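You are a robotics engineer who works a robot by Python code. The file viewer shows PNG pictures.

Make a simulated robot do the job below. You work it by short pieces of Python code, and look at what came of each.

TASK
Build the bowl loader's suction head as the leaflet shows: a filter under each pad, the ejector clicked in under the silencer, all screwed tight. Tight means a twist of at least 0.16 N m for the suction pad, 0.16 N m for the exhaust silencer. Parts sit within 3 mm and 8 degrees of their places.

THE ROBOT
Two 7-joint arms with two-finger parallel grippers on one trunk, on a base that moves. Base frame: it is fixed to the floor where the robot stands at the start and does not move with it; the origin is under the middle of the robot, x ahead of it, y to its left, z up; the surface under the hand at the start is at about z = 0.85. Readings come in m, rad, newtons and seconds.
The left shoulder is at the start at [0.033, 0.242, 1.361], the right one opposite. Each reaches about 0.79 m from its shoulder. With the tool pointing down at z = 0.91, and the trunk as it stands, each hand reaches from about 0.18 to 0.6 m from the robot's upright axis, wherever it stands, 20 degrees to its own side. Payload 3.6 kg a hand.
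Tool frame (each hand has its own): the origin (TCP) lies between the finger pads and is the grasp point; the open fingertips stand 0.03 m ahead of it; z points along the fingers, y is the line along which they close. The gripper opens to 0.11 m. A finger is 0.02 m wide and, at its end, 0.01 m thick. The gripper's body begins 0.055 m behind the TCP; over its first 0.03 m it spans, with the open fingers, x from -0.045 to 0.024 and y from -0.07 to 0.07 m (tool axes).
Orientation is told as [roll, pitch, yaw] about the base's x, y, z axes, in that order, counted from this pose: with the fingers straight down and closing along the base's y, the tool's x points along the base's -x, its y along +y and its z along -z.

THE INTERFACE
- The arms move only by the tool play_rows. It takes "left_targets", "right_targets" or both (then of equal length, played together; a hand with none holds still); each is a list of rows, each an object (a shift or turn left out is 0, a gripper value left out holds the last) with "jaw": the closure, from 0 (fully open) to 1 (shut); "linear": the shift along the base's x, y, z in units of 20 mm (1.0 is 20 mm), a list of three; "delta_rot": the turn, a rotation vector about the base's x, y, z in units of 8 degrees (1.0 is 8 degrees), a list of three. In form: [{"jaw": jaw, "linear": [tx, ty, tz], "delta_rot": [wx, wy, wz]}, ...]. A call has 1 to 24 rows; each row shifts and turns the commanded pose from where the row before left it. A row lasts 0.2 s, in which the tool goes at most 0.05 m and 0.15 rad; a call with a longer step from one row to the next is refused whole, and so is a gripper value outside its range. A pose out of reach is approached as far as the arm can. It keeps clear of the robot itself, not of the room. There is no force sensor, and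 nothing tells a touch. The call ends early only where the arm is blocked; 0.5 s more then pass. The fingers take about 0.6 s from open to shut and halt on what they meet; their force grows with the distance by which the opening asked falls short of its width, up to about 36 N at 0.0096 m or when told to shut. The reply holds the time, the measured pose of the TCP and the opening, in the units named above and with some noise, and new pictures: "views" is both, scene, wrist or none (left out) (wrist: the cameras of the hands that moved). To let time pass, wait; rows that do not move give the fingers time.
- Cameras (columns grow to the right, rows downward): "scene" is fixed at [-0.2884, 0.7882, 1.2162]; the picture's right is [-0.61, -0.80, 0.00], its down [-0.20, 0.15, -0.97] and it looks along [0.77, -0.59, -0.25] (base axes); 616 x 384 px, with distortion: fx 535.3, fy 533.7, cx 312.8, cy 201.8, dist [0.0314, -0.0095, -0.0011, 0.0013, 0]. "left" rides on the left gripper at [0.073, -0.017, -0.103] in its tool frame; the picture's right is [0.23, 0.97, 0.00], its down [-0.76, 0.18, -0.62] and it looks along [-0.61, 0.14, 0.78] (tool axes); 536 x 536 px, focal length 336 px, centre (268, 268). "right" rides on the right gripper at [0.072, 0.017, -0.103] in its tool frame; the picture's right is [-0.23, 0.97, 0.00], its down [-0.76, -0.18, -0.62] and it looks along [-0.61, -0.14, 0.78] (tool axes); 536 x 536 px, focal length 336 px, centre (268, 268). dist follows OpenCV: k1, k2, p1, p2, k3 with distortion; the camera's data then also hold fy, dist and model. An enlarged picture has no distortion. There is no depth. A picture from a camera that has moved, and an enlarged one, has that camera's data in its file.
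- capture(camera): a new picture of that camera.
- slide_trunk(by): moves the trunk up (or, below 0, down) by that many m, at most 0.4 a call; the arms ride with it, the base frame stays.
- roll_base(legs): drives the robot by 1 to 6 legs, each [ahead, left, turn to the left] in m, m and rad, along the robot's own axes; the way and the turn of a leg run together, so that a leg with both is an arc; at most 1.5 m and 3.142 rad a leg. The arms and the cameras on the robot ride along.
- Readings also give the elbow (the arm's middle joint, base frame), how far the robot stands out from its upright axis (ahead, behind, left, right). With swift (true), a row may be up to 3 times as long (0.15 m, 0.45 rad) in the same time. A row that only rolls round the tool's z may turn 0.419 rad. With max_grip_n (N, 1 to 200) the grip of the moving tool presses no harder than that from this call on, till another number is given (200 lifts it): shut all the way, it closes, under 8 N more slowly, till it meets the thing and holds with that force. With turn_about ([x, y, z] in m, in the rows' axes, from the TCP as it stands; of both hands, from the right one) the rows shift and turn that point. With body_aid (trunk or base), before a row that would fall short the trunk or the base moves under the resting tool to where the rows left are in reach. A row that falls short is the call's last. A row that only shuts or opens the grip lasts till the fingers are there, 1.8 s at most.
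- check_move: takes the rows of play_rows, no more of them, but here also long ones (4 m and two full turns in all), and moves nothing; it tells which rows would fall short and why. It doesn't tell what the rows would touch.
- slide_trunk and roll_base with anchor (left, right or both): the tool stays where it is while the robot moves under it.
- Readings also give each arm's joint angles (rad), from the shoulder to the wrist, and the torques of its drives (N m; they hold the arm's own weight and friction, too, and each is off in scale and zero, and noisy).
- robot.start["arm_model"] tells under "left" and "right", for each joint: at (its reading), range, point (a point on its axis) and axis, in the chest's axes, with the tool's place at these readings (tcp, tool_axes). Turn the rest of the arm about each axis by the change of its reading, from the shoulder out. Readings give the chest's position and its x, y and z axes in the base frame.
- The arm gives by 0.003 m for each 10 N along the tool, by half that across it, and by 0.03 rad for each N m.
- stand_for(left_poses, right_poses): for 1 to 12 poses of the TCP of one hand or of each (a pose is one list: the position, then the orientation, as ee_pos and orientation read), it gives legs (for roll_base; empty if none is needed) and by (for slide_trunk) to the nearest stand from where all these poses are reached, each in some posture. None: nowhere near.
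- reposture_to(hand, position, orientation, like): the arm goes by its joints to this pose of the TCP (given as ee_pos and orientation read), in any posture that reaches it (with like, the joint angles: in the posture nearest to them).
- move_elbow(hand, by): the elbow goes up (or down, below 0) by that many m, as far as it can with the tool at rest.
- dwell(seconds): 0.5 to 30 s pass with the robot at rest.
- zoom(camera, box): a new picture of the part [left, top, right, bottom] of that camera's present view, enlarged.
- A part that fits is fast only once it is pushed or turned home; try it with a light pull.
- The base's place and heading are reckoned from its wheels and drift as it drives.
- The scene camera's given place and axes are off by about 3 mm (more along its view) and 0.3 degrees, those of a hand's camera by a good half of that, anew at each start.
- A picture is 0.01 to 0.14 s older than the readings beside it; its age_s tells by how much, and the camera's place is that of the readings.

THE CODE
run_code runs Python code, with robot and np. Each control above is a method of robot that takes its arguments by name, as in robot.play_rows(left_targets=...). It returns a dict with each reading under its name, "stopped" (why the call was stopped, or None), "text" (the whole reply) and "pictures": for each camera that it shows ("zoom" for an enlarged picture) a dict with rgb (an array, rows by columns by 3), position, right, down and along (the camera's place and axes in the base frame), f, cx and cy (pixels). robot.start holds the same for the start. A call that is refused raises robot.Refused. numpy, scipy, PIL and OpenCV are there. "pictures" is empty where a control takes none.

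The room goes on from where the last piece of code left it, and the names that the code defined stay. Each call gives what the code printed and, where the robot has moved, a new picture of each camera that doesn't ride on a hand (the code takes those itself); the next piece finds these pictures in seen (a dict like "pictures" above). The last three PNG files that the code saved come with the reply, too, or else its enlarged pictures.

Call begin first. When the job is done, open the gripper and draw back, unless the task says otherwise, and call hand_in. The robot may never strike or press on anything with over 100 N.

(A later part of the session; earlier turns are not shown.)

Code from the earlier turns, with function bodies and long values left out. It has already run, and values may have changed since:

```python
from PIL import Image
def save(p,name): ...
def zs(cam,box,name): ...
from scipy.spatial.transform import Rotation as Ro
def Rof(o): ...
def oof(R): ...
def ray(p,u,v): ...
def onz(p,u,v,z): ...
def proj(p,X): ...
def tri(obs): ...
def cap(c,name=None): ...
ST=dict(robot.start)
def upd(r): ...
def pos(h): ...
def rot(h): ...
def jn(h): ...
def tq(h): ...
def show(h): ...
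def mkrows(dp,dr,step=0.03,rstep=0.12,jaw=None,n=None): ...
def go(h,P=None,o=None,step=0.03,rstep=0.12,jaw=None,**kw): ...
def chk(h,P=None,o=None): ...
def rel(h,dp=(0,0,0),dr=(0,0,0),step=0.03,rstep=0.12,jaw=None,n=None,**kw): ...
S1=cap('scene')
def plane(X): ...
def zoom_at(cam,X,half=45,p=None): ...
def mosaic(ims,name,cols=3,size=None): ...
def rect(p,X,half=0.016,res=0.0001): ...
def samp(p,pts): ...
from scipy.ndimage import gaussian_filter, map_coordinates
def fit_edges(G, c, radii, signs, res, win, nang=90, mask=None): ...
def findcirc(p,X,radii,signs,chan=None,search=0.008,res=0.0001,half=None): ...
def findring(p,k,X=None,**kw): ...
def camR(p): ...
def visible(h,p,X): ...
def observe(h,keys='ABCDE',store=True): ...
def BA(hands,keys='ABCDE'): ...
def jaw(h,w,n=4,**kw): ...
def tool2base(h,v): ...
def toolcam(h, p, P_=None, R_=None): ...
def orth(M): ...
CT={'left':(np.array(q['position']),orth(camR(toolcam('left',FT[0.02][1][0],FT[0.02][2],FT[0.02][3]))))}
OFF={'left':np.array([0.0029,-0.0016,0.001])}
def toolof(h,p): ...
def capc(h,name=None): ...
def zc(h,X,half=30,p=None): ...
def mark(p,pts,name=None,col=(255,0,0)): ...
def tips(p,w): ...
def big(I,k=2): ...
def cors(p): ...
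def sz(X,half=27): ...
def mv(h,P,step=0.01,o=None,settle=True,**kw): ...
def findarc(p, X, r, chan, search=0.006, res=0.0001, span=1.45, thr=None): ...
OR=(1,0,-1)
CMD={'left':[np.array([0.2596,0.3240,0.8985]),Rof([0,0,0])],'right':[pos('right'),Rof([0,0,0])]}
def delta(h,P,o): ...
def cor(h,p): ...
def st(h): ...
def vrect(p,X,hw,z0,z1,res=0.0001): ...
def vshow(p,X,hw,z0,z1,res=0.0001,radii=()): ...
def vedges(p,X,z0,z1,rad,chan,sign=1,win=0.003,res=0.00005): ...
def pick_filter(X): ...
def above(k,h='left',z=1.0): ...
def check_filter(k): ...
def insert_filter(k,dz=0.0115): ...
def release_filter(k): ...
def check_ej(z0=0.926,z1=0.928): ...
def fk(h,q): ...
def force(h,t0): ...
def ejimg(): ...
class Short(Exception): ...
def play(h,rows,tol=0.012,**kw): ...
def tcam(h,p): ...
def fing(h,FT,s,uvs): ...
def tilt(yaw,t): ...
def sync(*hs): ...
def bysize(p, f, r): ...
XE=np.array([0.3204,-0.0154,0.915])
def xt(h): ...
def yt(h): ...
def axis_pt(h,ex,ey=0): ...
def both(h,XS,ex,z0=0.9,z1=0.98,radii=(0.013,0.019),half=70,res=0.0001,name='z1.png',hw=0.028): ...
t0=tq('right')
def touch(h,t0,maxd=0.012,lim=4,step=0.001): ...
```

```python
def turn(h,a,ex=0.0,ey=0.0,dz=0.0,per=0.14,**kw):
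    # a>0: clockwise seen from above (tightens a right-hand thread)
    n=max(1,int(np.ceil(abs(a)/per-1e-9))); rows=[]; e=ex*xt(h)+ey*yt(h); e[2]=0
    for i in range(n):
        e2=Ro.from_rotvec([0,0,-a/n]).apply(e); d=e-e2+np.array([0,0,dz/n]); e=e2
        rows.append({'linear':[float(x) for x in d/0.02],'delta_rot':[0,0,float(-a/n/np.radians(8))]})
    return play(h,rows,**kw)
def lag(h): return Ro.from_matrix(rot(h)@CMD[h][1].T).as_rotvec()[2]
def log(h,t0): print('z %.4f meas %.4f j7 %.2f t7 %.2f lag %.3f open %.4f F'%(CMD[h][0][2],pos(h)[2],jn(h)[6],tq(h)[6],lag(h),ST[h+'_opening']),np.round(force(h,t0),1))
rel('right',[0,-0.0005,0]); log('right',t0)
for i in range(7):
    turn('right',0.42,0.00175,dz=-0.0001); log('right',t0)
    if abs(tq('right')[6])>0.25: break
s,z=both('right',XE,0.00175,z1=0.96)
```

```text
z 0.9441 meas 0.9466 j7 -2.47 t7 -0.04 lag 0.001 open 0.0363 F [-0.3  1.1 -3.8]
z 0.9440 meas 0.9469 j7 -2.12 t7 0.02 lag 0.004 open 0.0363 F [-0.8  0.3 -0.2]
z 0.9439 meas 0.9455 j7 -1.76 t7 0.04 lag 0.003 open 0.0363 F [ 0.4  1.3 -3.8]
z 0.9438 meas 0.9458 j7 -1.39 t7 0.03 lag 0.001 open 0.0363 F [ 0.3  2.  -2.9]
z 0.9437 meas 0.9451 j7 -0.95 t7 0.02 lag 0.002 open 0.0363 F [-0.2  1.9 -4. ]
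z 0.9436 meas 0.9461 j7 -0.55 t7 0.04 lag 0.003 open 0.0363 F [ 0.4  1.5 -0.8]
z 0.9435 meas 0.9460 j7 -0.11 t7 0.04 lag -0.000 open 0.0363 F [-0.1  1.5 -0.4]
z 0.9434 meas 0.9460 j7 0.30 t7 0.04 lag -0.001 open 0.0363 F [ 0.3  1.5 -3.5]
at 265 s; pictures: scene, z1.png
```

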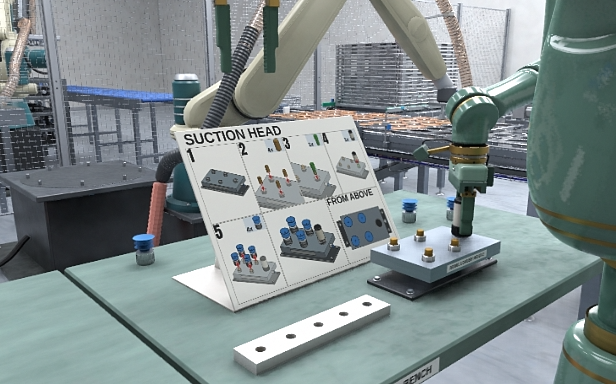

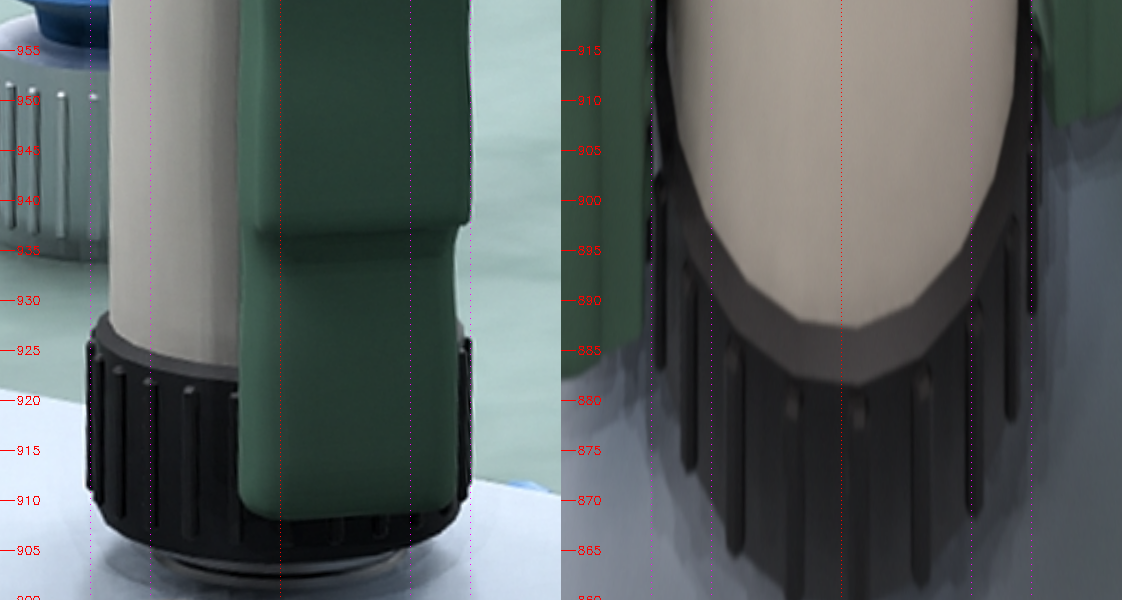

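```python
def nutimg(XS,z1=0.94,radii=(0.013,0.019)):
    s=sz(np.r_[XS[:2],(0.9+z1)/2],20); return vshow(s,XS,0.024,0.895,z1,0.00009,radii)
ims=[nutimg(XE)]
while jn('right')[6]<2.4:
    turn('right',0.42,0.00175,dz=-0.00012); log('right',t0)
    if abs(tq('right')[6])>0.25: break
ims.append(nutimg(XE))
for i in range(4):
    rel('right',[0,0,0.001]); log('right',t0)
ims.append(nutimg(XE)); rel('right',[0,0,-0.003]); log('right',t0)
mosaic(ims,'z1.png')
```

```text
z 0.9433 meas 0.9439 j7 0.73 t7 -0.02 lag -0.002 open 0.0363 F [ 0.3  0.4 -0.2]
z 0.9432 meas 0.9448 j7 1.15 t7 0.00 lag -0.002 open 0.0363 F [ 1.6  0.1 -3.5]
z 0.9430 meas 0.9459 j7 1.57 t7 0.04 lag 0.002 open 0.0363 F [ 0.3  0.8 -0.3]
z 0.9429 meas 0.9437 j7 1.97 t7 0.04 lag 0.001 open 0.0363 F [ 1.  -0.9 -0.1]
z 0.9428 meas 0.9442 j7 2.36 t7 0.02 lag 0.003 open 0.0363 F [ 0.6 -3.1  1.3]
z 0.9427 meas 0.9432 j7 2.69 t7 0.02 lag 0.002 open 0.0363 F [-2.6 -2.2  2.8]
z 0.9437 meas 0.9432 j7 2.69 t7 0.01 lag 0.000 open 0.0363 F [-2.8 -2.1  2.8]
z 0.9447 meas 0.9432 j7 2.69 t7 -0.01 lag 0.000 open 0.0363 F [-0.7 -0.6  5.5]
z 0.9457 meas 0.9432 j7 2.69 t7 -0.06 lag 0.002 open 0.0363 F [-1.2 -0.8  9.7]
z 0.9467 meas 0.9432 j7 2.69 t7 -0.11 lag 0.002 open 0.0363 F [-0.9 -0.6 12.9]
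z 0.9437 meas 0.9432 j7 2.69 t7 -0.10 lag 0.002 open 0.0363 F [0.2 2.4 5.7]
at 272 s; pictures: scene, z1.png
```

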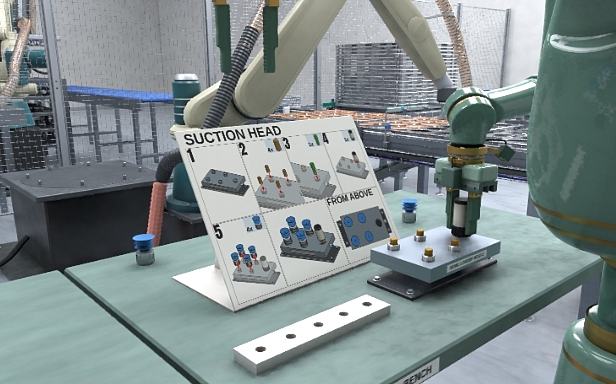

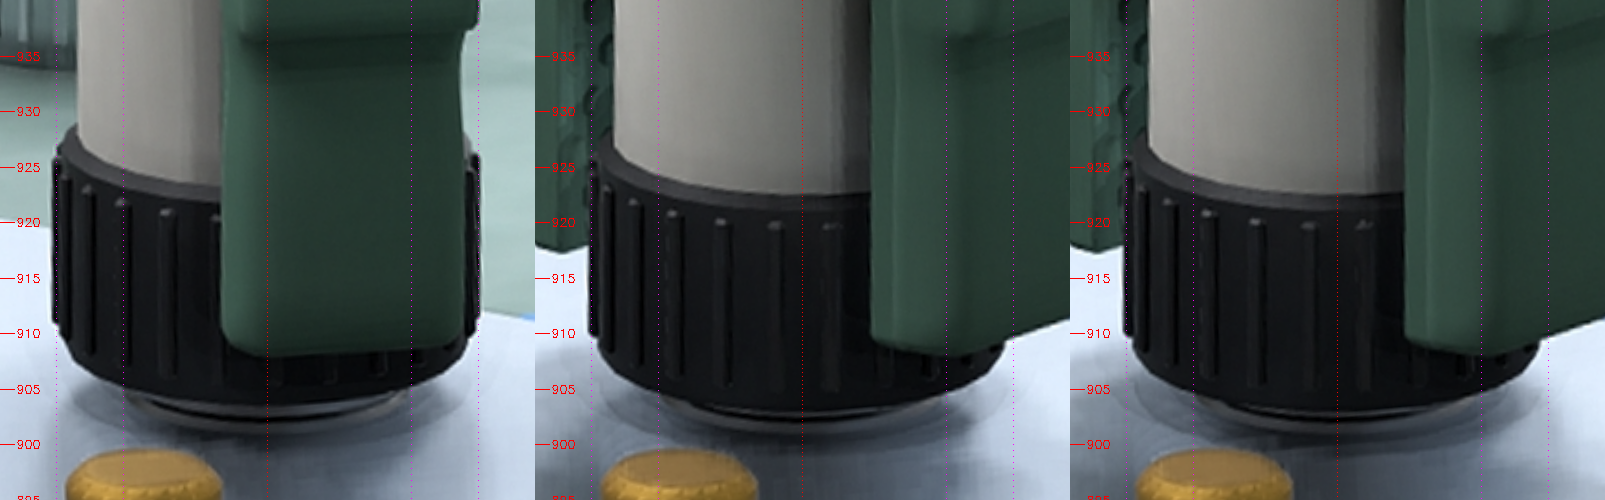

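```python
def regrip(h,w,ex=0.0,ey=0.0,dz=0.0,j=-2.6,grip=25):
    jaw(h,w)
    d=ex*xt(h)+ey*yt(h)+np.array([0,0,dz])
    if np.linalg.norm(d)>0: rel(h,d)
    sg=1 if h=='right' else -1
    for it in range(2):
        a=(sg*jn(h)[6]-j)
        if a>0.15: turn(h,-a,per=0.35)
    play(h,[{'jaw':1.0}],max_grip_n=grip)
def stroke(h,t0,pitch=0.0018,lim=0.14,step=0.35,jmax=2.45,ex=0.0):
    sg=1 if h=='right' else -1
    while sg*jn(h)[6]<jmax:
        turn(h,step,ex,dz=-pitch*step/6.283,per=0.12); log(h,t0)
        if sg*tq(h)[6]>lim or lag(h)>0.015: return True
    return False
rel('right',[0,0,-0.001])
regrip('right',0.056,ex=0.00175); log('right',t0); show('right')
hit=stroke('right',t0); print(hit)
Image.fromarray(nutimg(XE)).save('z1.png')
```

```text
z 0.9427 meas 0.9445 j7 -2.56 t7 -0.05 lag 0.001 open 0.0370 F [ 3.5  0.1 -3.5]
right t 279.8 pos [ 0.3176 -0.018   0.9445] ori [0.001 0.001 1.045] open 0.037 q [ 1.599  0.021 -2.37   1.777 -2.032  0.929 -2.557] tq [15.    0.37  5.36 -0.09 -0.13 -0.28 -0.05]
z 0.9426 meas 0.9445 j7 -2.24 t7 0.04 lag 0.002 open 0.0370 F [ 3.7 -0.1 -3.3]
z 0.9425 meas 0.9444 j7 -1.93 t7 0.00 lag 0.003 open 0.0370 F [ 3.1 -0.1 -3. ]
z 0.9424 meas 0.9443 j7 -1.63 t7 -0.03 lag 0.001 open 0.0370 F [ 0.5 -3.1  5.7]
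z 0.9423 meas 0.9442 j7 -1.33 t7 0.08 lag 0.006 open 0.0370 F [ 3.1 -1.3  5.3]
z 0.9422 meas 0.9441 j7 -1.02 t7 0.01 lag 0.004 open 0.0370 F [ 2.9 -1.6  5.3]
z 0.9421 meas 0.9441 j7 -0.71 t7 0.06 lag 0.004 open 0.0370 F [ 1.2 -2.2  5.4]
z 0.9420 meas 0.9440 j7 -0.41 t7 0.03 lag 0.001 open 0.0370 F [2.1 0.1 5.3]
z 0.9419 meas 0.9439 j7 -0.12 t7 0.06 lag 0.003 open 0.0370 F [1.3 0.3 5.6]
z 0.9418 meas 0.9438 j7 0.18 t7 0.08 lag 0.000 open 0.0370 F [1.3 0.  6.5]
z 0.9417 meas 0.9437 j7 0.46 t7 0.06 lag 0.003 open 0.0370 F [-0.8 -1.5  5.5]
z 0.9416 meas 0.9436 j7 0.80 t7 0.04 lag 0.005 open 0.0370 F [-2.3 -1.9  6.5]
z 0.9415 meas 0.9436 j7 1.15 t7 0.01 lag 0.004 open 0.0370 F [-3.8 -1.4  5.5]
z 0.9414 meas 0.9433 j7 1.50 t7 -0.03 lag 0.006 open 0.0370 F [-1.1 -1.9  4.8]
z 0.9413 meas 0.9432 j7 1.83 t7 0.01 lag 0.006 open 0.0370 F [ 0.  -0.5 10. ]
z 0.9412 meas 0.9431 j7 2.20 t7 0.03 lag 0.004 open 0.0370 F [ 1.2 -0.1 10.5]
z 0.9411 meas 0.9430 j7 2.48 t7 0.05 lag 0.001 open 0.0370 F [ 0.9  0.5 10.4]
False
at 296 s; pictures: scene, z1.png
```

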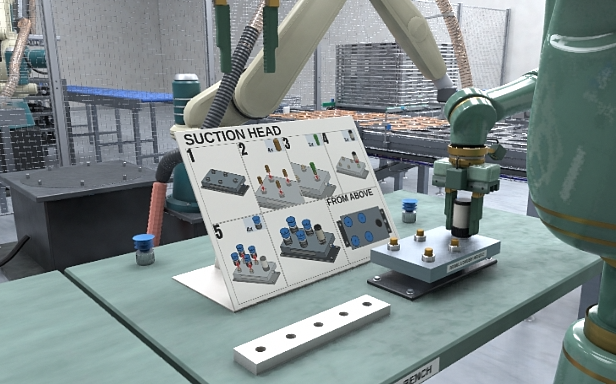

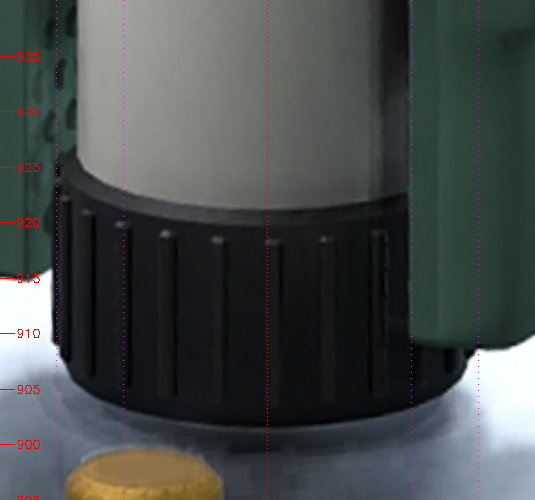

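```python
regrip('right',0.056,grip=9); t0=tq('right'); log('right',t0)
hit=stroke('right',t0,step=0.24,lim=0.13); print(hit)
Image.fromarray(nutimg(XE)).save('z1.png')
```

```text
z 0.9411 meas 0.9449 j7 -2.58 t7 -0.05 lag 0.002 open 0.0376 F [0. 0. 0.]
z 0.9410 meas 0.9448 j7 -2.37 t7 0.00 lag 0.005 open 0.0376 F [-0.2 -0.7  1.7]
z 0.9409 meas 0.9447 j7 -2.15 t7 0.03 lag 0.002 open 0.0376 F [-0.  -0.8  2.3]
z 0.9409 meas 0.9447 j7 -1.94 t7 0.05 lag 0.000 open 0.0376 F [1.2 1.5 1.6]
z 0.9408 meas 0.9446 j7 -1.72 t7 0.06 lag 0.004 open 0.0376 F [2.4 1.7 2.7]
z 0.9407 meas 0.9446 j7 -1.51 t7 0.01 lag 0.004 open 0.0376 F [ 0.5 -0.5  3.6]
z 0.9407 meas 0.9445 j7 -1.30 t7 -0.03 lag 0.003 open 0.0376 F [-0.7  0.3  0.9]
z 0.9406 meas 0.9445 j7 -1.10 t7 0.05 lag 0.000 open 0.0376 F [-1.2 -0.4 -0.9]
z 0.9405 meas 0.9444 j7 -0.89 t7 0.02 lag 0.004 open 0.0376 F [-1.  -1.   2.3]
z 0.9405 meas 0.9439 j7 -0.68 t7 0.08 lag 0.001 open 0.0376 F [-1.6  0.3  0.5]
z 0.9404 meas 0.9439 j7 -0.48 t7 0.10 lag 0.008 open 0.0376 F [-2.8 -2.6  3.3]
z 0.9403 meas 0.9439 j7 -0.27 t7 0.00 lag 0.001 open 0.0376 F [-3.3 -1.9  4.1]
z 0.9403 meas 0.9438 j7 -0.07 t7 0.01 lag 0.005 open 0.0376 F [-3.2 -2.3  4.3]
z 0.9402 meas 0.9438 j7 0.13 t7 0.07 lag 0.003 open 0.0376 F [-2.  -1.3  4.1]
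z 0.9401 meas 0.9437 j7 0.34 t7 0.02 lag -0.001 open 0.0376 F [-5.   0.4  2.7]
z 0.9400 meas 0.9437 j7 0.55 t7 0.05 lag 0.003 open 0.0376 F [-3.  -0.   4.8]
z 0.9400 meas 0.9436 j7 0.79 t7 0.05 lag 0.000 open 0.0376 F [-2.3  0.   3.6]
z 0.9399 meas 0.9436 j7 1.03 t7 0.10 lag -0.000 open 0.0376 F [-2.6  0.5  3.8]
z 0.9398 meas 0.9435 j7 1.26 t7 0.02 lag -0.001 open 0.0376 F [-2.6  0.2  4.1]
z 0.9398 meas 0.9434 j7 1.51 t7 -0.02 lag 0.000 open 0.0376 F [-3.   3.3  6.2]
z 0.9397 meas 0.9434 j7 1.75 t7 -0.04 lag -0.002 open 0.0376 F [-3.6  3.2  4.2]
z 0.9396 meas 0.9435 j7 1.99 t7 0.00 lag 0.000 open 0.0376 F [-4.3  2.4  7.2]
z 0.9396 meas 0.9435 j7 2.23 t7 0.03 lag 0.002 open 0.0376 F [-4.3  3.5  4.3]
z 0.9395 meas 0.9434 j7 2.42 t7 -0.05 lag -0.004 open 0.0376 F [-2.9  2.   4.6]
z 0.9394 meas 0.9434 j7 2.61 t7 -0.04 lag 0.000 open 0.0376 F [-4.   2.4  4.3]
False
at 321 s; pictures: scene, z1.png
```

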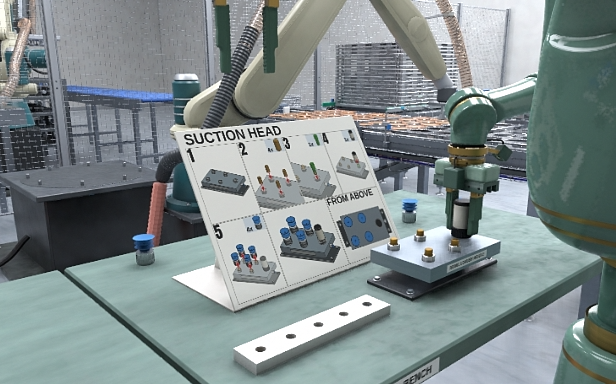

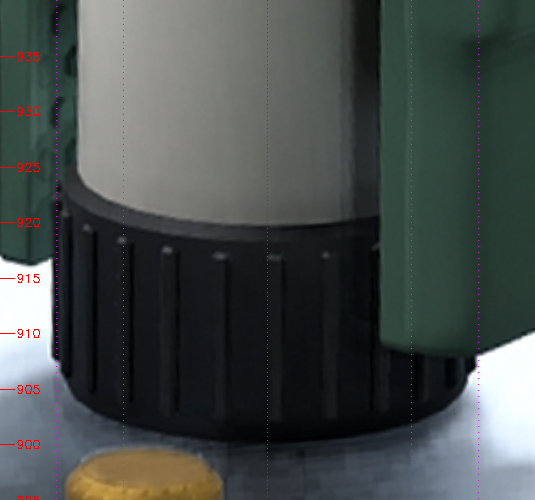

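```python
regrip('right',0.056,grip=9); t0=tq('right'); log('right',t0)
def handimg(h,half=80,dz=0.02): return zc(h,CMD[h][0]-[0,0,dz],half)
h0=handimg('right')
hit=stroke('right',t0,step=0.18,lim=0.13); print(hit)
mosaic([nutimg(XE),h0,handimg('right')],'z1.png')
```

```text
z 0.9394 meas 0.9446 j7 -2.57 t7 0.03 lag 0.003 open 0.0375 F [0. 0. 0.]
z 0.9394 meas 0.9446 j7 -2.41 t7 0.06 lag 0.001 open 0.0375 F [ 1.4 -1.6 -1.2]
z 0.9393 meas 0.9445 j7 -2.25 t7 0.02 lag -0.003 open 0.0375 F [ 2.5  0.  -0.8]
z 0.9393 meas 0.9445 j7 -2.11 t7 0.05 lag 0.005 open 0.0375 F [3.  0.6 0.8]
z 0.9392 meas 0.9444 j7 -1.94 t7 0.07 lag -0.003 open 0.0375 F [-0.5  0.5  1.4]
z 0.9392 meas 0.9444 j7 -1.78 t7 -0.01 lag 0.002 open 0.0375 F [ 1.  -1.2  2.2]
z 0.9391 meas 0.9442 j7 -1.62 t7 -0.02 lag -0.003 open 0.0375 F [1.7 0.4 4.7]
z 0.9391 meas 0.9441 j7 -1.47 t7 0.04 lag -0.000 open 0.0375 F [2.1 0.6 4.5]
z 0.9390 meas 0.9441 j7 -1.31 t7 0.05 lag -0.001 open 0.0375 F [ 3.9 -0.6  2.3]
z 0.9390 meas 0.9440 j7 -1.16 t7 0.08 lag -0.000 open 0.0375 F [ 2.9 -2.9  2.8]
z 0.9389 meas 0.9441 j7 -1.01 t7 0.16 lag 0.001 open 0.0378 F [ 2.8 -0.5  2.3]
True
at 336 s; pictures: scene, z1.png
```

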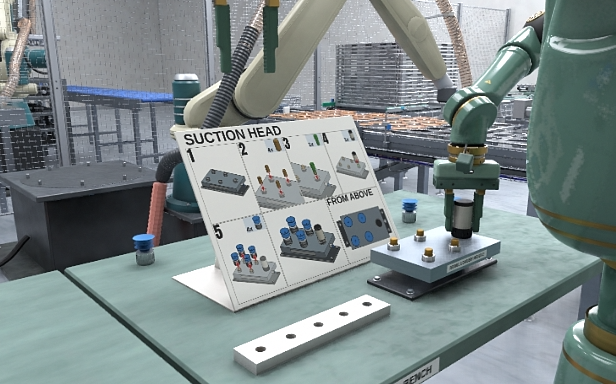

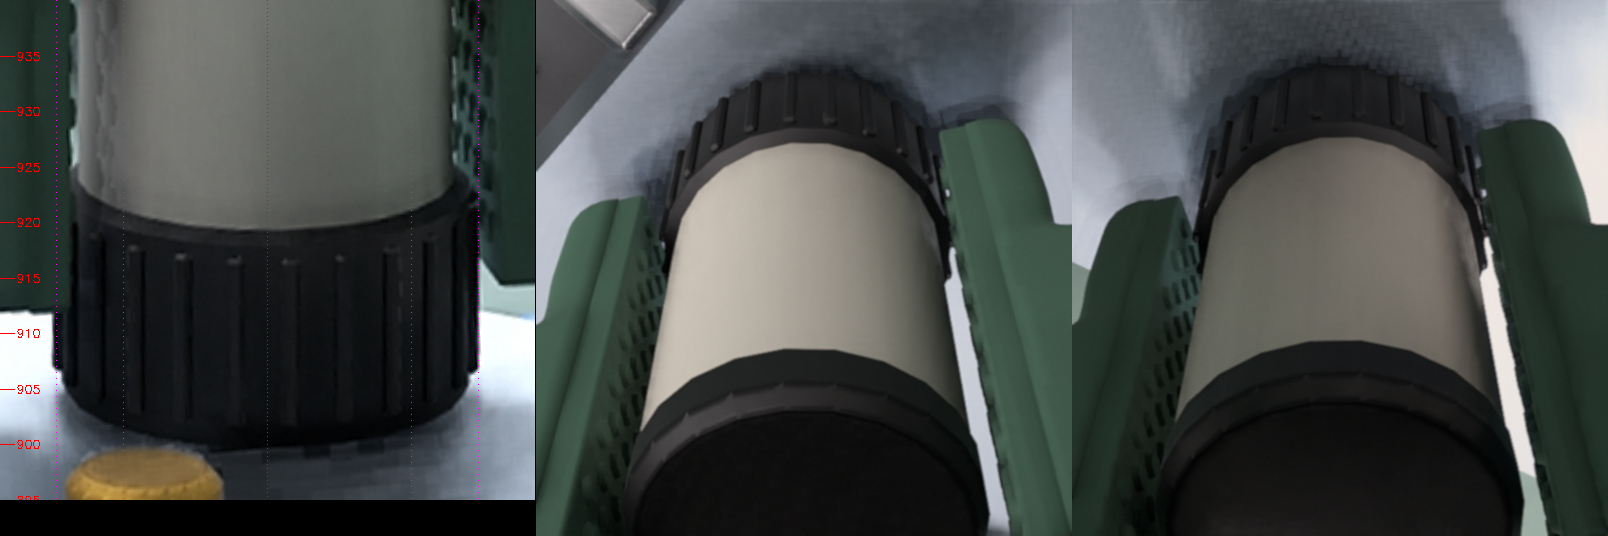

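```python
def avgt(h,n=5):
    v=[]
    for i in range(n): upd(robot.dwell(seconds=0.5)); v.append(tq(h)[6])
    return float(np.mean(v)),float(np.std(v))
def ribs(XS,r,z0,z1,nr=24,span=0.75):
    s=sz(np.r_[XS[:2],(z0+z1)/2],14)
    d=s['position'][:2]-XS[:2]; a0=np.arctan2(d[1],d[0]); a=np.linspace(-span,span,301); zz=np.linspace(z0,z1,30)
    pts=np.stack([XS[0]+r*np.cos(a0+a)[None,:]+0*zz[:,None],XS[1]+r*np.sin(a0+a)[None,:]+0*zz[:,None],zz[:,None]+0*a[None,:]],-1)
    g=samp(s,pts).mean((0,2)); g=g-gaussian_filter(g,30); c=np.sum(g*np.hanning(len(a))*np.exp(1j*nr*a))
    return -np.angle(c)/nr   # grows with clockwise turning, modulo 2pi/nr
print('now',avgt('right'),ribs(XE,0.019,0.908,0.920))
play('right',[{'jaw':1.0},{},{}],max_grip_n=18); print('grip',avgt('right'),ribs(XE,0.019,0.908,0.920),ST['right_opening'])
for i in range(8):
    turn('right',0.04); m=avgt('right',4); print(i,np.round(m,3),'rib %.3f lag %.3f'%(ribs(XE,0.019,0.908,0.920),lag('right')),ST['right_opening'])
    if m[0]>0.33: break
```

```text
now (0.082, 0.023151673805580447) -0.0943801341892141
grip (0.02, 0.01673320053068151) -0.10061612087041989 0.037
0 [0.17  0.023] rib -0.064 lag 0.006 0.037
1 [0.18  0.014] rib -0.025 lag 0.005 0.037
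2 [0.245 0.018] rib 0.011 lag 0.008 0.037
3 [0.248 0.034] rib 0.053 lag 0.006 0.037
4 [0.242 0.011] rib 0.093 lag 0.012 0.037
5 [0.272 0.023] rib -0.128 lag 0.007 0.037
6 [0.242 0.013] rib -0.086 lag 0.004 0.037
7 [0.348 0.022] rib -0.073 lag 0.011 0.0374
at 362 s; pictures: scene, 723_zoom.png, 729_zoom.png, 735_zoom.png
```

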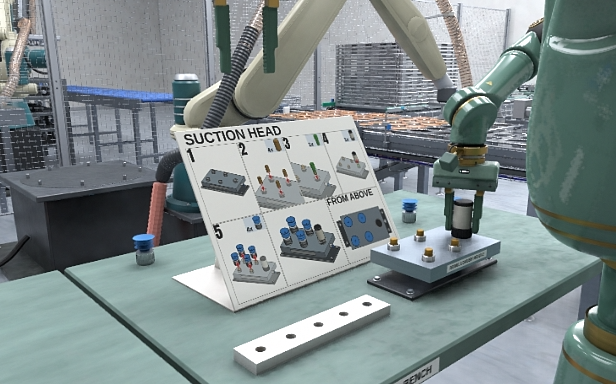

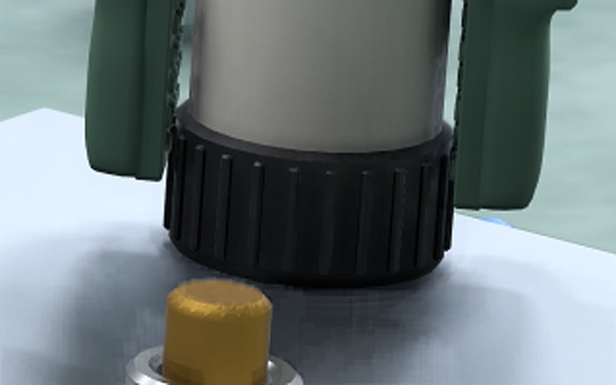

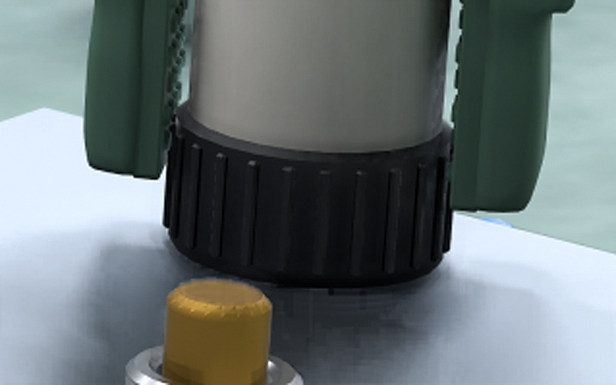

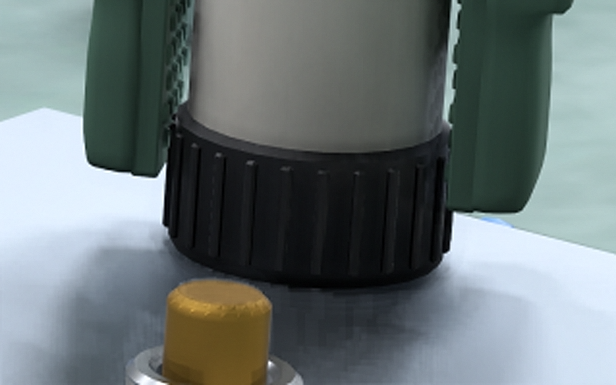

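```python
r0=ribs(XE,0.019,0.908,0.920)
jaw('right',0.058); print(r0,ribs(XE,0.019,0.908,0.920))
rel('right',[0,0,0.11],step=0.015); st('right')
go('right',[0.40,-0.16,1.08],[0,0,-0.4]); st('right'); show('right')
save(sz([0.31,0.04,0.93],50),'z1.png')
PAD={1:np.array([0.5717,-0.1467,0.903]),2:np.array([0.520,-0.247,0.903]),4:np.array([0.683,0.117,0.903]),3:np.array([0.681,0.466,0.903])}
for k in (1,2): chk('right',[PAD[k][0],PAD[k][1],0.887],[0,0,-0.4])
```

```text
-0.07342000231514627 -0.07486845314657635
right t 365.0 cmd [ 0.3181 -0.0166  1.0489] [ 0.      0.     -1.0625] err mm [-1.7 -1.5  7.6] mrad [ 0.  1. -1.] open 0.0582 tq [15.15 -0.16  6.76  0.49  0.   -0.16  0.01]
right t 366.7 cmd [ 0.4  -0.16  1.08] [ 0.   0.  -0.4] err mm [-0.5 -0.9  5.4] mrad [4. 6. 3.] open 0.0582 tq [15.34 -0.31  6.43  0.   -0.13 -0.06  0.03]
right t 366.7 pos [ 0.3995 -0.1609  1.0854] ori [ 0.001  0.007 -0.397] open 0.0582 q [ 1.758  0.681 -2.056  1.977 -2.002  1.379 -1.831] tq [15.34 -0.31  6.43  0.   -0.13 -0.06  0.03]
right hand would fall short: row 12 (row 12: the arm is stretched; short by 0.005 m and 0.0 rad; the last pose is in reach with the trunk moved by -0.1 m; with body_aid the robot looks for a place from which the rows are in reach)
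every row is in reach
at 367 s; pictures: scene, z1.png
```

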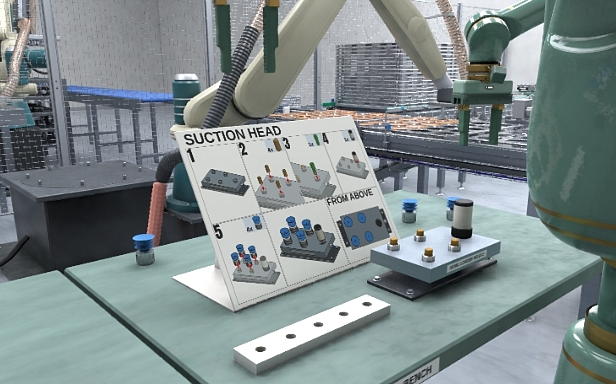

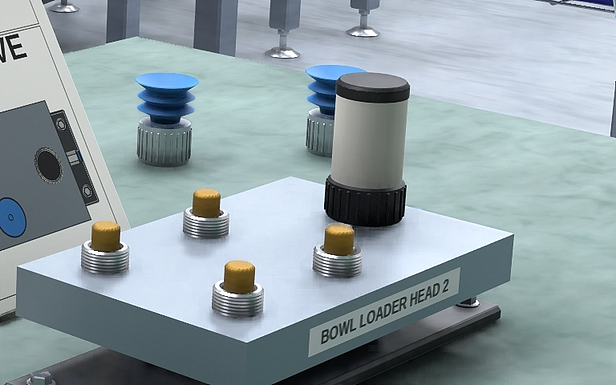

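```python
def resync(h):
    p=cap(h); P2,R2_=toolof(h,p)
    d=(pos(h)+P2)/2-CMD[h][0]
    e=(Ro.from_matrix(rot(h)@CMD[h][1].T).as_rotvec()+Ro.from_matrix(R2_@CMD[h][1].T).as_rotvec())/2
    CMD[h]=[CMD[h][0]+d,Ro.from_rotvec(e).as_matrix()@CMD[h][1]]; print('resync',np.round(d*1000,1),np.round(e*1000,1))
resync('right')
go('right',[0.515,-0.247,1.02],[0,0,-0.4],jaw=1-0.062/0.11); st('right')
BL=(-1,0,1)
def findpad(h,X,search=0.01):
    p=capc(h); d=np.linalg.norm(X-p['position'])
    z=zc(h,X,int(336*(0.022+search)/d*1.15),p); f=findarc(z,X,0.020,BL,search=search); f['z']=z; print('pad',f['C'],f['r'],f['q']); return f
f1=findpad('right',PAD[2])
go('right',[f1['C'][0],f1['C'][1],0.95],step=0.012); st('right')
f2=findpad('right',f1['C'],0.006)
mosaic([f1['vis'],f2['vis'],f2['z']],'z1.png')
```

```text
resync [-1.3 -0.9  6.4] [3.6 6.2 3.8]
right t 368.4 cmd [ 0.515 -0.247  1.02 ] [ 0.   0.  -0.4] err mm [ 0.3 -2.3  1.8] mrad [-1. -7. -4.] open 0.0619 tq [18.36  0.49  5.91 -0.08 -0.12 -0.23 -0.01]
pad [ 0.5165 -0.2486  0.903 ] 0.019655901483803216 1.0
right t 370.0 cmd [ 0.5165 -0.2486  0.95  ] [ 0.   0.  -0.4] err mm [ 0.7 -0.6 -0.9] mrad [-1. -7. -4.] open 0.0619 tq [17.77  0.49  5.26 -0.95 -0.09 -0.23 -0.04]
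pad [ 0.5167 -0.2491  0.903 ] 0.01974161430527435 1.0
at 370 s; pictures: scene, z1.png
```

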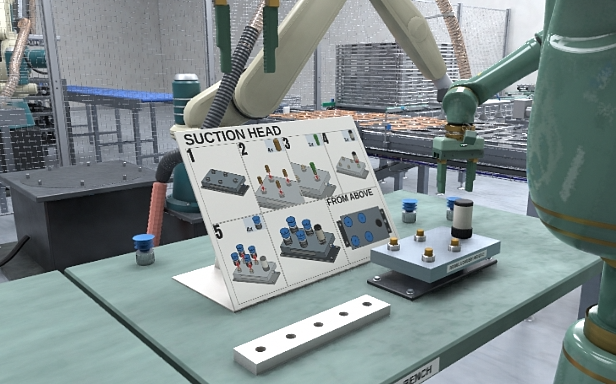

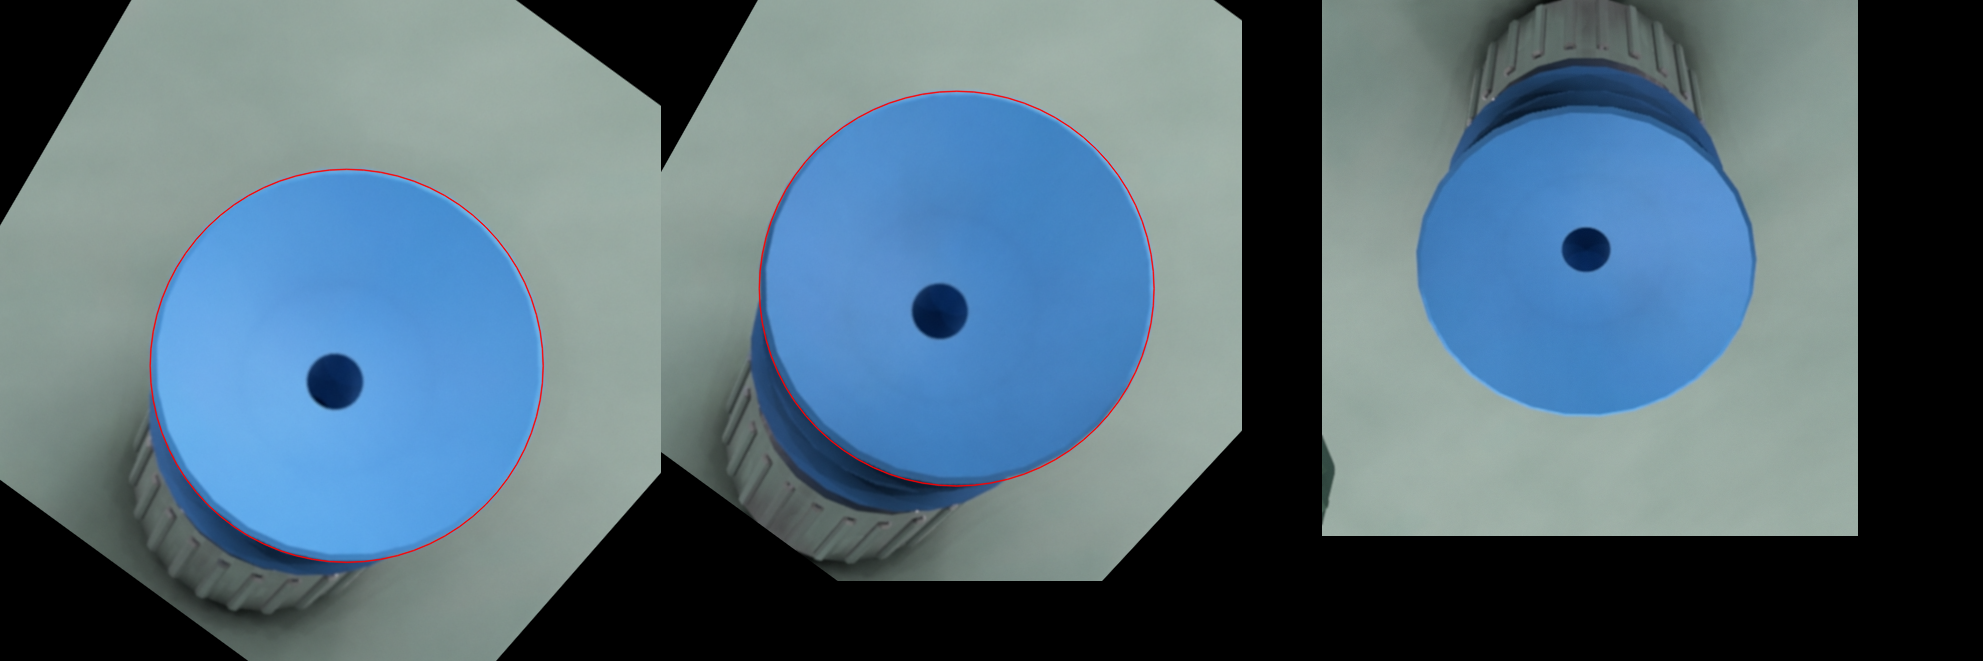

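```python
CMD['right'][1]=Ro.from_rotvec([-0.002,-0.006,-0.003]).as_matrix()@CMD['right'][1]
def grab_pad(h,X,yaw,ztip=0.0085,w=0.058):
    go(h,[X[0],X[1],0.945],[0,0,yaw],step=0.012,jaw=1-w/0.11)
    f=findpad(h,X,0.006); assert f['q']>0.8; C=bysize(f['z'],f,0.0199); print('by size',C)
    go(h,[C[0],C[1],C[2]+0.012],step=0.008)
    f=findpad(h,C,0.004); assert f['q']>0.7; C=bysize(f['z'],f,0.0199); print('by size',C)
    go(h,[C[0],C[1],C[2]-0.052+ztip+0.03],step=0.006); st(h)
    f=findpad(h,C,0.004); C2=bysize(f['z'],f,0.0199); print('by size',C2,'off',CMD[h][1].T@(C2-CMD[h][0]))
    return f,C2
f,C=grab_pad('right',f2['C'],-0.4)
h0=handimg('right',115,0.005)
play('right',[{'jaw':1.0}],max_grip_n=10); st('right')
mosaic([h0,handimg('right',115,0.005)],'z1.png'); save(sz(C-[0,0,0.02],25),'z2.png')
```

```text
pad [ 0.5181 -0.2485  0.903 ] 0.01975274134802079 1.0
by size [ 0.5186 -0.2489  0.9019]
pad [ 0.518  -0.2512  0.9019] 0.019798040442837055 1.0
by size [ 0.5183 -0.2514  0.9013]
right t 373.3 cmd [ 0.5183 -0.2514  0.8878] [ 0.   0.  -0.4] err mm [ 1.  -0.1 -0.8] mrad [-0.  4. -6.] open 0.0582 tq [18.97  1.74  4.61 -0.52 -0.09 -0.21  0.08]
pad [ 0.5187 -0.2506  0.9013] 0.01986786816697108 0.9166666666666666
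by size [ 0.5188 -0.2506  0.9012] off [-0.0002  0.0009 -0.0134]
right t 375.1 cmd [ 0.5183 -0.2514  0.8878] [ 0.   0.  -0.4] err mm [ 0.6 -1.6 -0.1] mrad [ 3.  4. -7.] open 0.0374 tq [18.88  0.73  3.81 -0.57 -0.07 -0.07 -0.05]
at 375 s; pictures: scene, z1.png, z2.png
```

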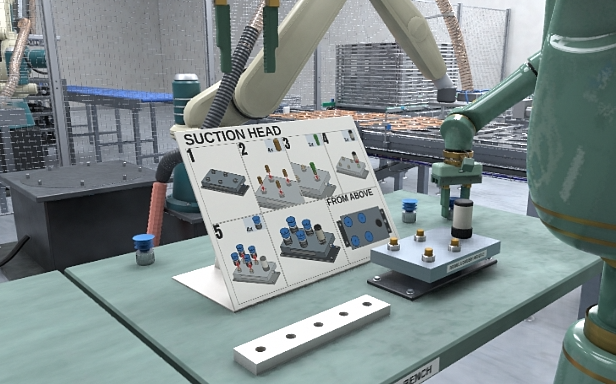

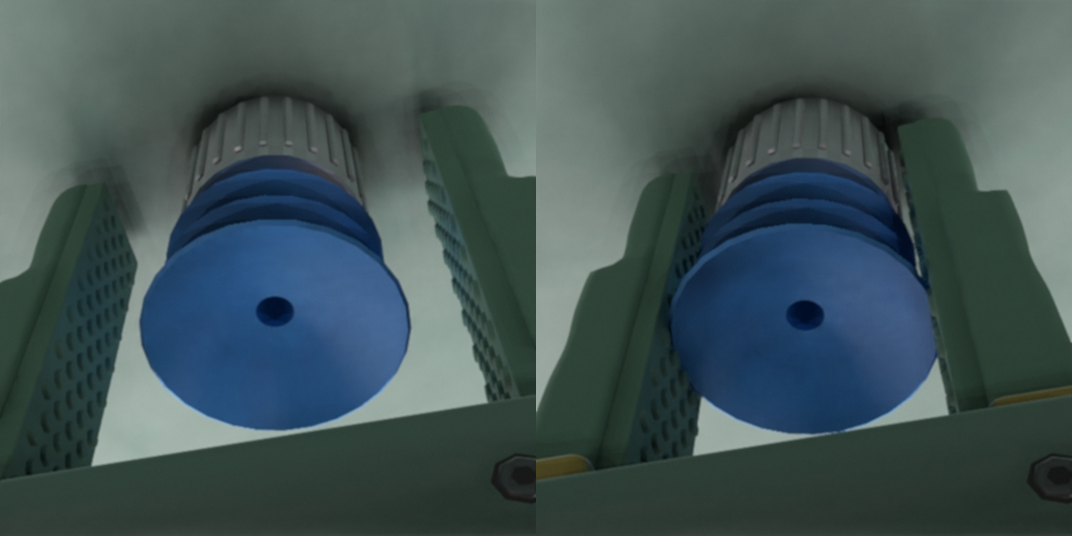

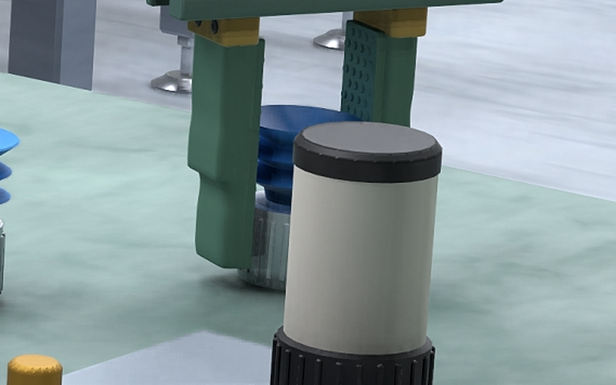

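```python
play('right',[{'jaw':1.0},{}],max_grip_n=20); st('right')
rel('right',[0,0,0.02],step=0.005); go('right',[0.50,-0.24,1.07],step=0.025); st('right')
f=findpad('right',CMD['right'][0]+[0,0,0.0134],0.004); C=bysize(f['z'],f,0.0199); print('in hand',CMD['right'][1].T@(C-CMD['right'][0]))
go('right',[0.40,-0.05,1.07],[0,0,0.2]); chk('right',[0.349,0.065,1.06],[0,0,0.72]); chk('right',[0.349,0.065,0.94],[0,0,0.72])
show('right')
```

```text
right t 375.6 cmd [ 0.5183 -0.2514  0.8878] [ 0.   0.  -0.4] err mm [ 0.4 -1.2 -0.1] mrad [ 0.  3. -7.] open 0.037 tq [17.84  0.5   4.31 -0.06  0.09 -0.12 -0.02]
right t 378.6 cmd [ 0.5  -0.24  1.07] [ 0.   0.  -0.4] err mm [ 0.3  0.  -0.5] mrad [ 0.  3. -7.] open 0.037 tq [17.16 -0.42  6.53 -1.14  0.   -0.13 -0.08]
pad [ 0.5007 -0.2402  1.0834] 0.01995091540837441 0.6833333333333333
in hand [-0.0005  0.0001 -0.0136]
every row is in reach
every row is in reach
right t 380.7 pos [ 0.3991 -0.0483  1.0696] ori [-0.001  0.005  0.2  ] open 0.037 q [ 1.696  0.328 -2.021  1.791 -1.951  1.349 -2.251] tq [16.38  0.71  6.78 -0.23 -0.09 -0.23  0.05]
at 381 s; pictures: scene, 774_zoom.png
```

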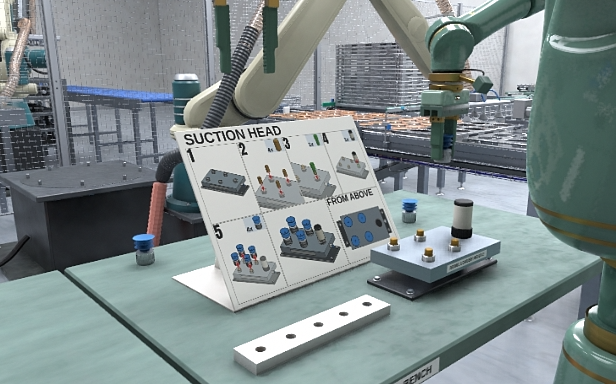

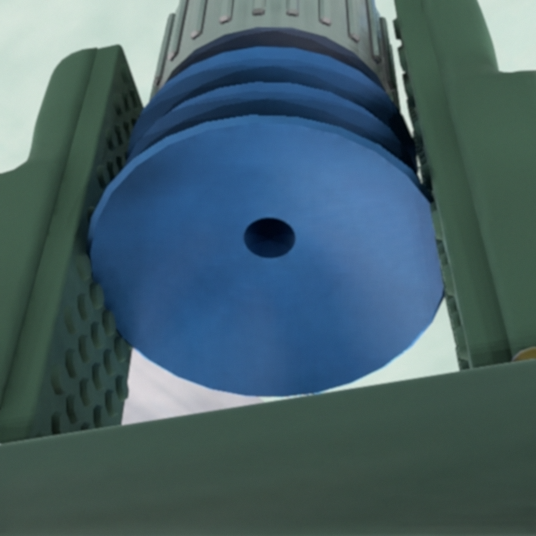

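```python
XS={'D':np.array([0.3501,0.0660,0.915]),'B':np.array([0.2764,0.0595,0.915]),'A':np.array([0.2696,0.1345,0.915]),'C':np.array([0.3447,0.1393,0.915])}
def findport(h,X,k='D',search=0.008):
    p=capc(h); d=np.linalg.norm(X-p['position'])
    z=zc(h,X,max(22,int(336*(0.016+search)/d*1.15)),p)
    ff=findarc(z,np.r_[X[:2],0.9238],0.00645,OR,search=search)
    fr=findcirc(z,np.r_[ff['C'][:2],0.915],(0.0081,0.0099),(1,-1),search=0.002)
    print('filter',ff['C'],ff['r'],ff['q'],'ring',fr['C'],fr['r'],fr['q'])
    return ff,fr,z
go('right',[0.349,0.065,1.06],[0,0,0.72]); st('right'); show('right')
ff,fr,z=findport('right',XS['D']); mosaic([z,ff['vis'],fr['vis']],'z2.png')
T=(ff['C']+fr['C'])/2 if fr['q']>0.35 else ff['C']
go('right',np.r_[(T+0.0005*xt('right'))[:2],0.98],step=0.012); st('right')
s,z=both('right',XS['D'],-0.0005,z0=0.9,z1=1.0,radii=(0.011,0.0168),res=0.00012)
```

```text
right t 382.2 cmd [0.349 0.065 1.06 ] [0.   0.   0.72] err mm [-0.8  1.2  0. ] mrad [-4. -3. -2.] open 0.037 tq [15.98  1.07  6.81 -0.02 -0.03 -0.2  -0.02]
right t 382.2 pos [0.3482 0.0662 1.06  ] ori [-0.005  0.     0.718] open 0.037 q [ 1.669 -0.026 -2.007  1.655 -1.92   1.335 -2.545] tq [15.98  1.07  6.81 -0.02 -0.03 -0.2  -0.02]
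filter [0.3486 0.0625 0.9238] 0.006411738055326265 1.0 ring [0.3484 0.0625 0.915 ] [0.0081 0.0099] 0.7611111111111111
right t 384.0 cmd [0.3481 0.0622 0.98  ] [0.   0.   0.72] err mm [ 0.6 -0.7  0.1] mrad [-2. -2. -3.] open 0.037 tq [15.6  -1.15  5.81  0.19 -0.14 -0.27  0.06]
at 384 s; pictures: scene, z2.png, z1.png
```

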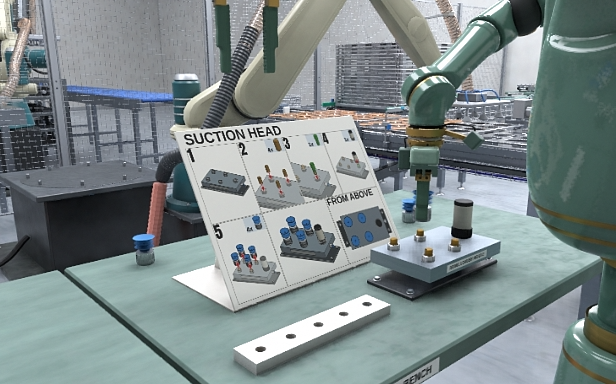

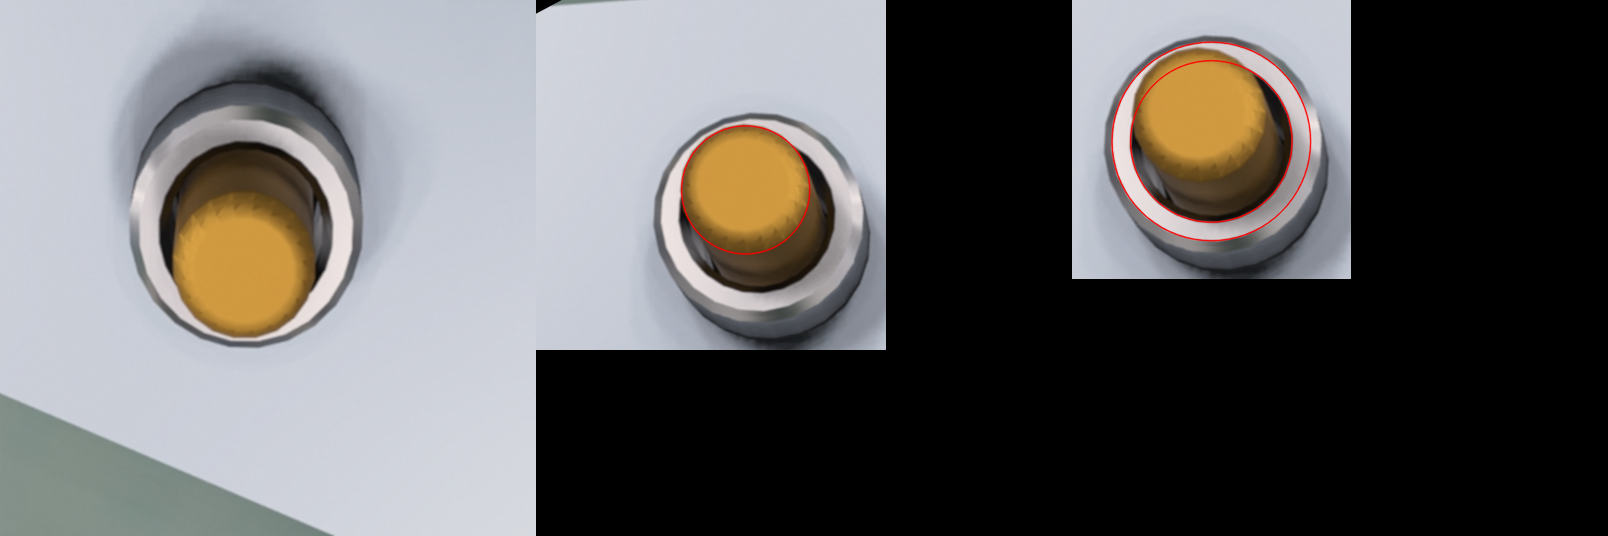

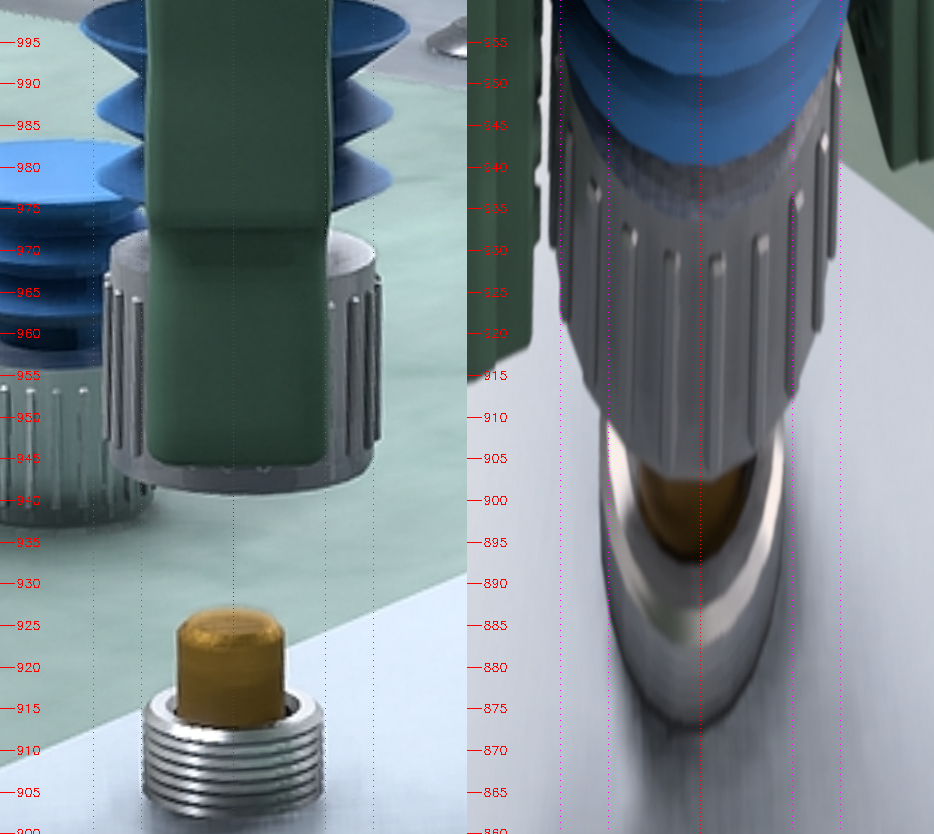

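```python
def solve2(h,k,a,b):
    X=XS[k]; d=X[:2]-S1['position'][:2]; d/=np.linalg.norm(d); rs=np.array([d[1],-d[0]])
    d=-(CMD[h][1]@(CT[h][0]-OFF[h]))[:2]; d/=np.linalg.norm(d); rh=np.array([d[1],-d[0]])
    v=np.linalg.solve(np.array([rs,rh]),[a,b]); print('shift mm',v); return np.r_[v/1000,0]
rel('right',solve2('right','D',-1.0,-0.25))
rel('right',[0,0,-0.015],step=0.003); t0=tq('right')
s,z=both('right',XS['D'],0.0006,z0=0.9,z1=0.97,radii=(0.011,0.0168),res=0.0001,name='z2.png')
rel('right',[0,0,-0.011],step=0.002); log('right',t0)
s,z=both('right',XS['D'],0.0006,z0=0.9,z1=0.96,radii=(0.011,0.0168),res=0.0001)
```

```text
shift mm [0.7392 0.6737]
z 0.9540 meas 0.9537 j7 -2.52 t7 0.01 lag -0.003 open 0.0370 F [-0.1 -0.3  0.7]
at 387 s; pictures: scene, z2.png, z1.png
```

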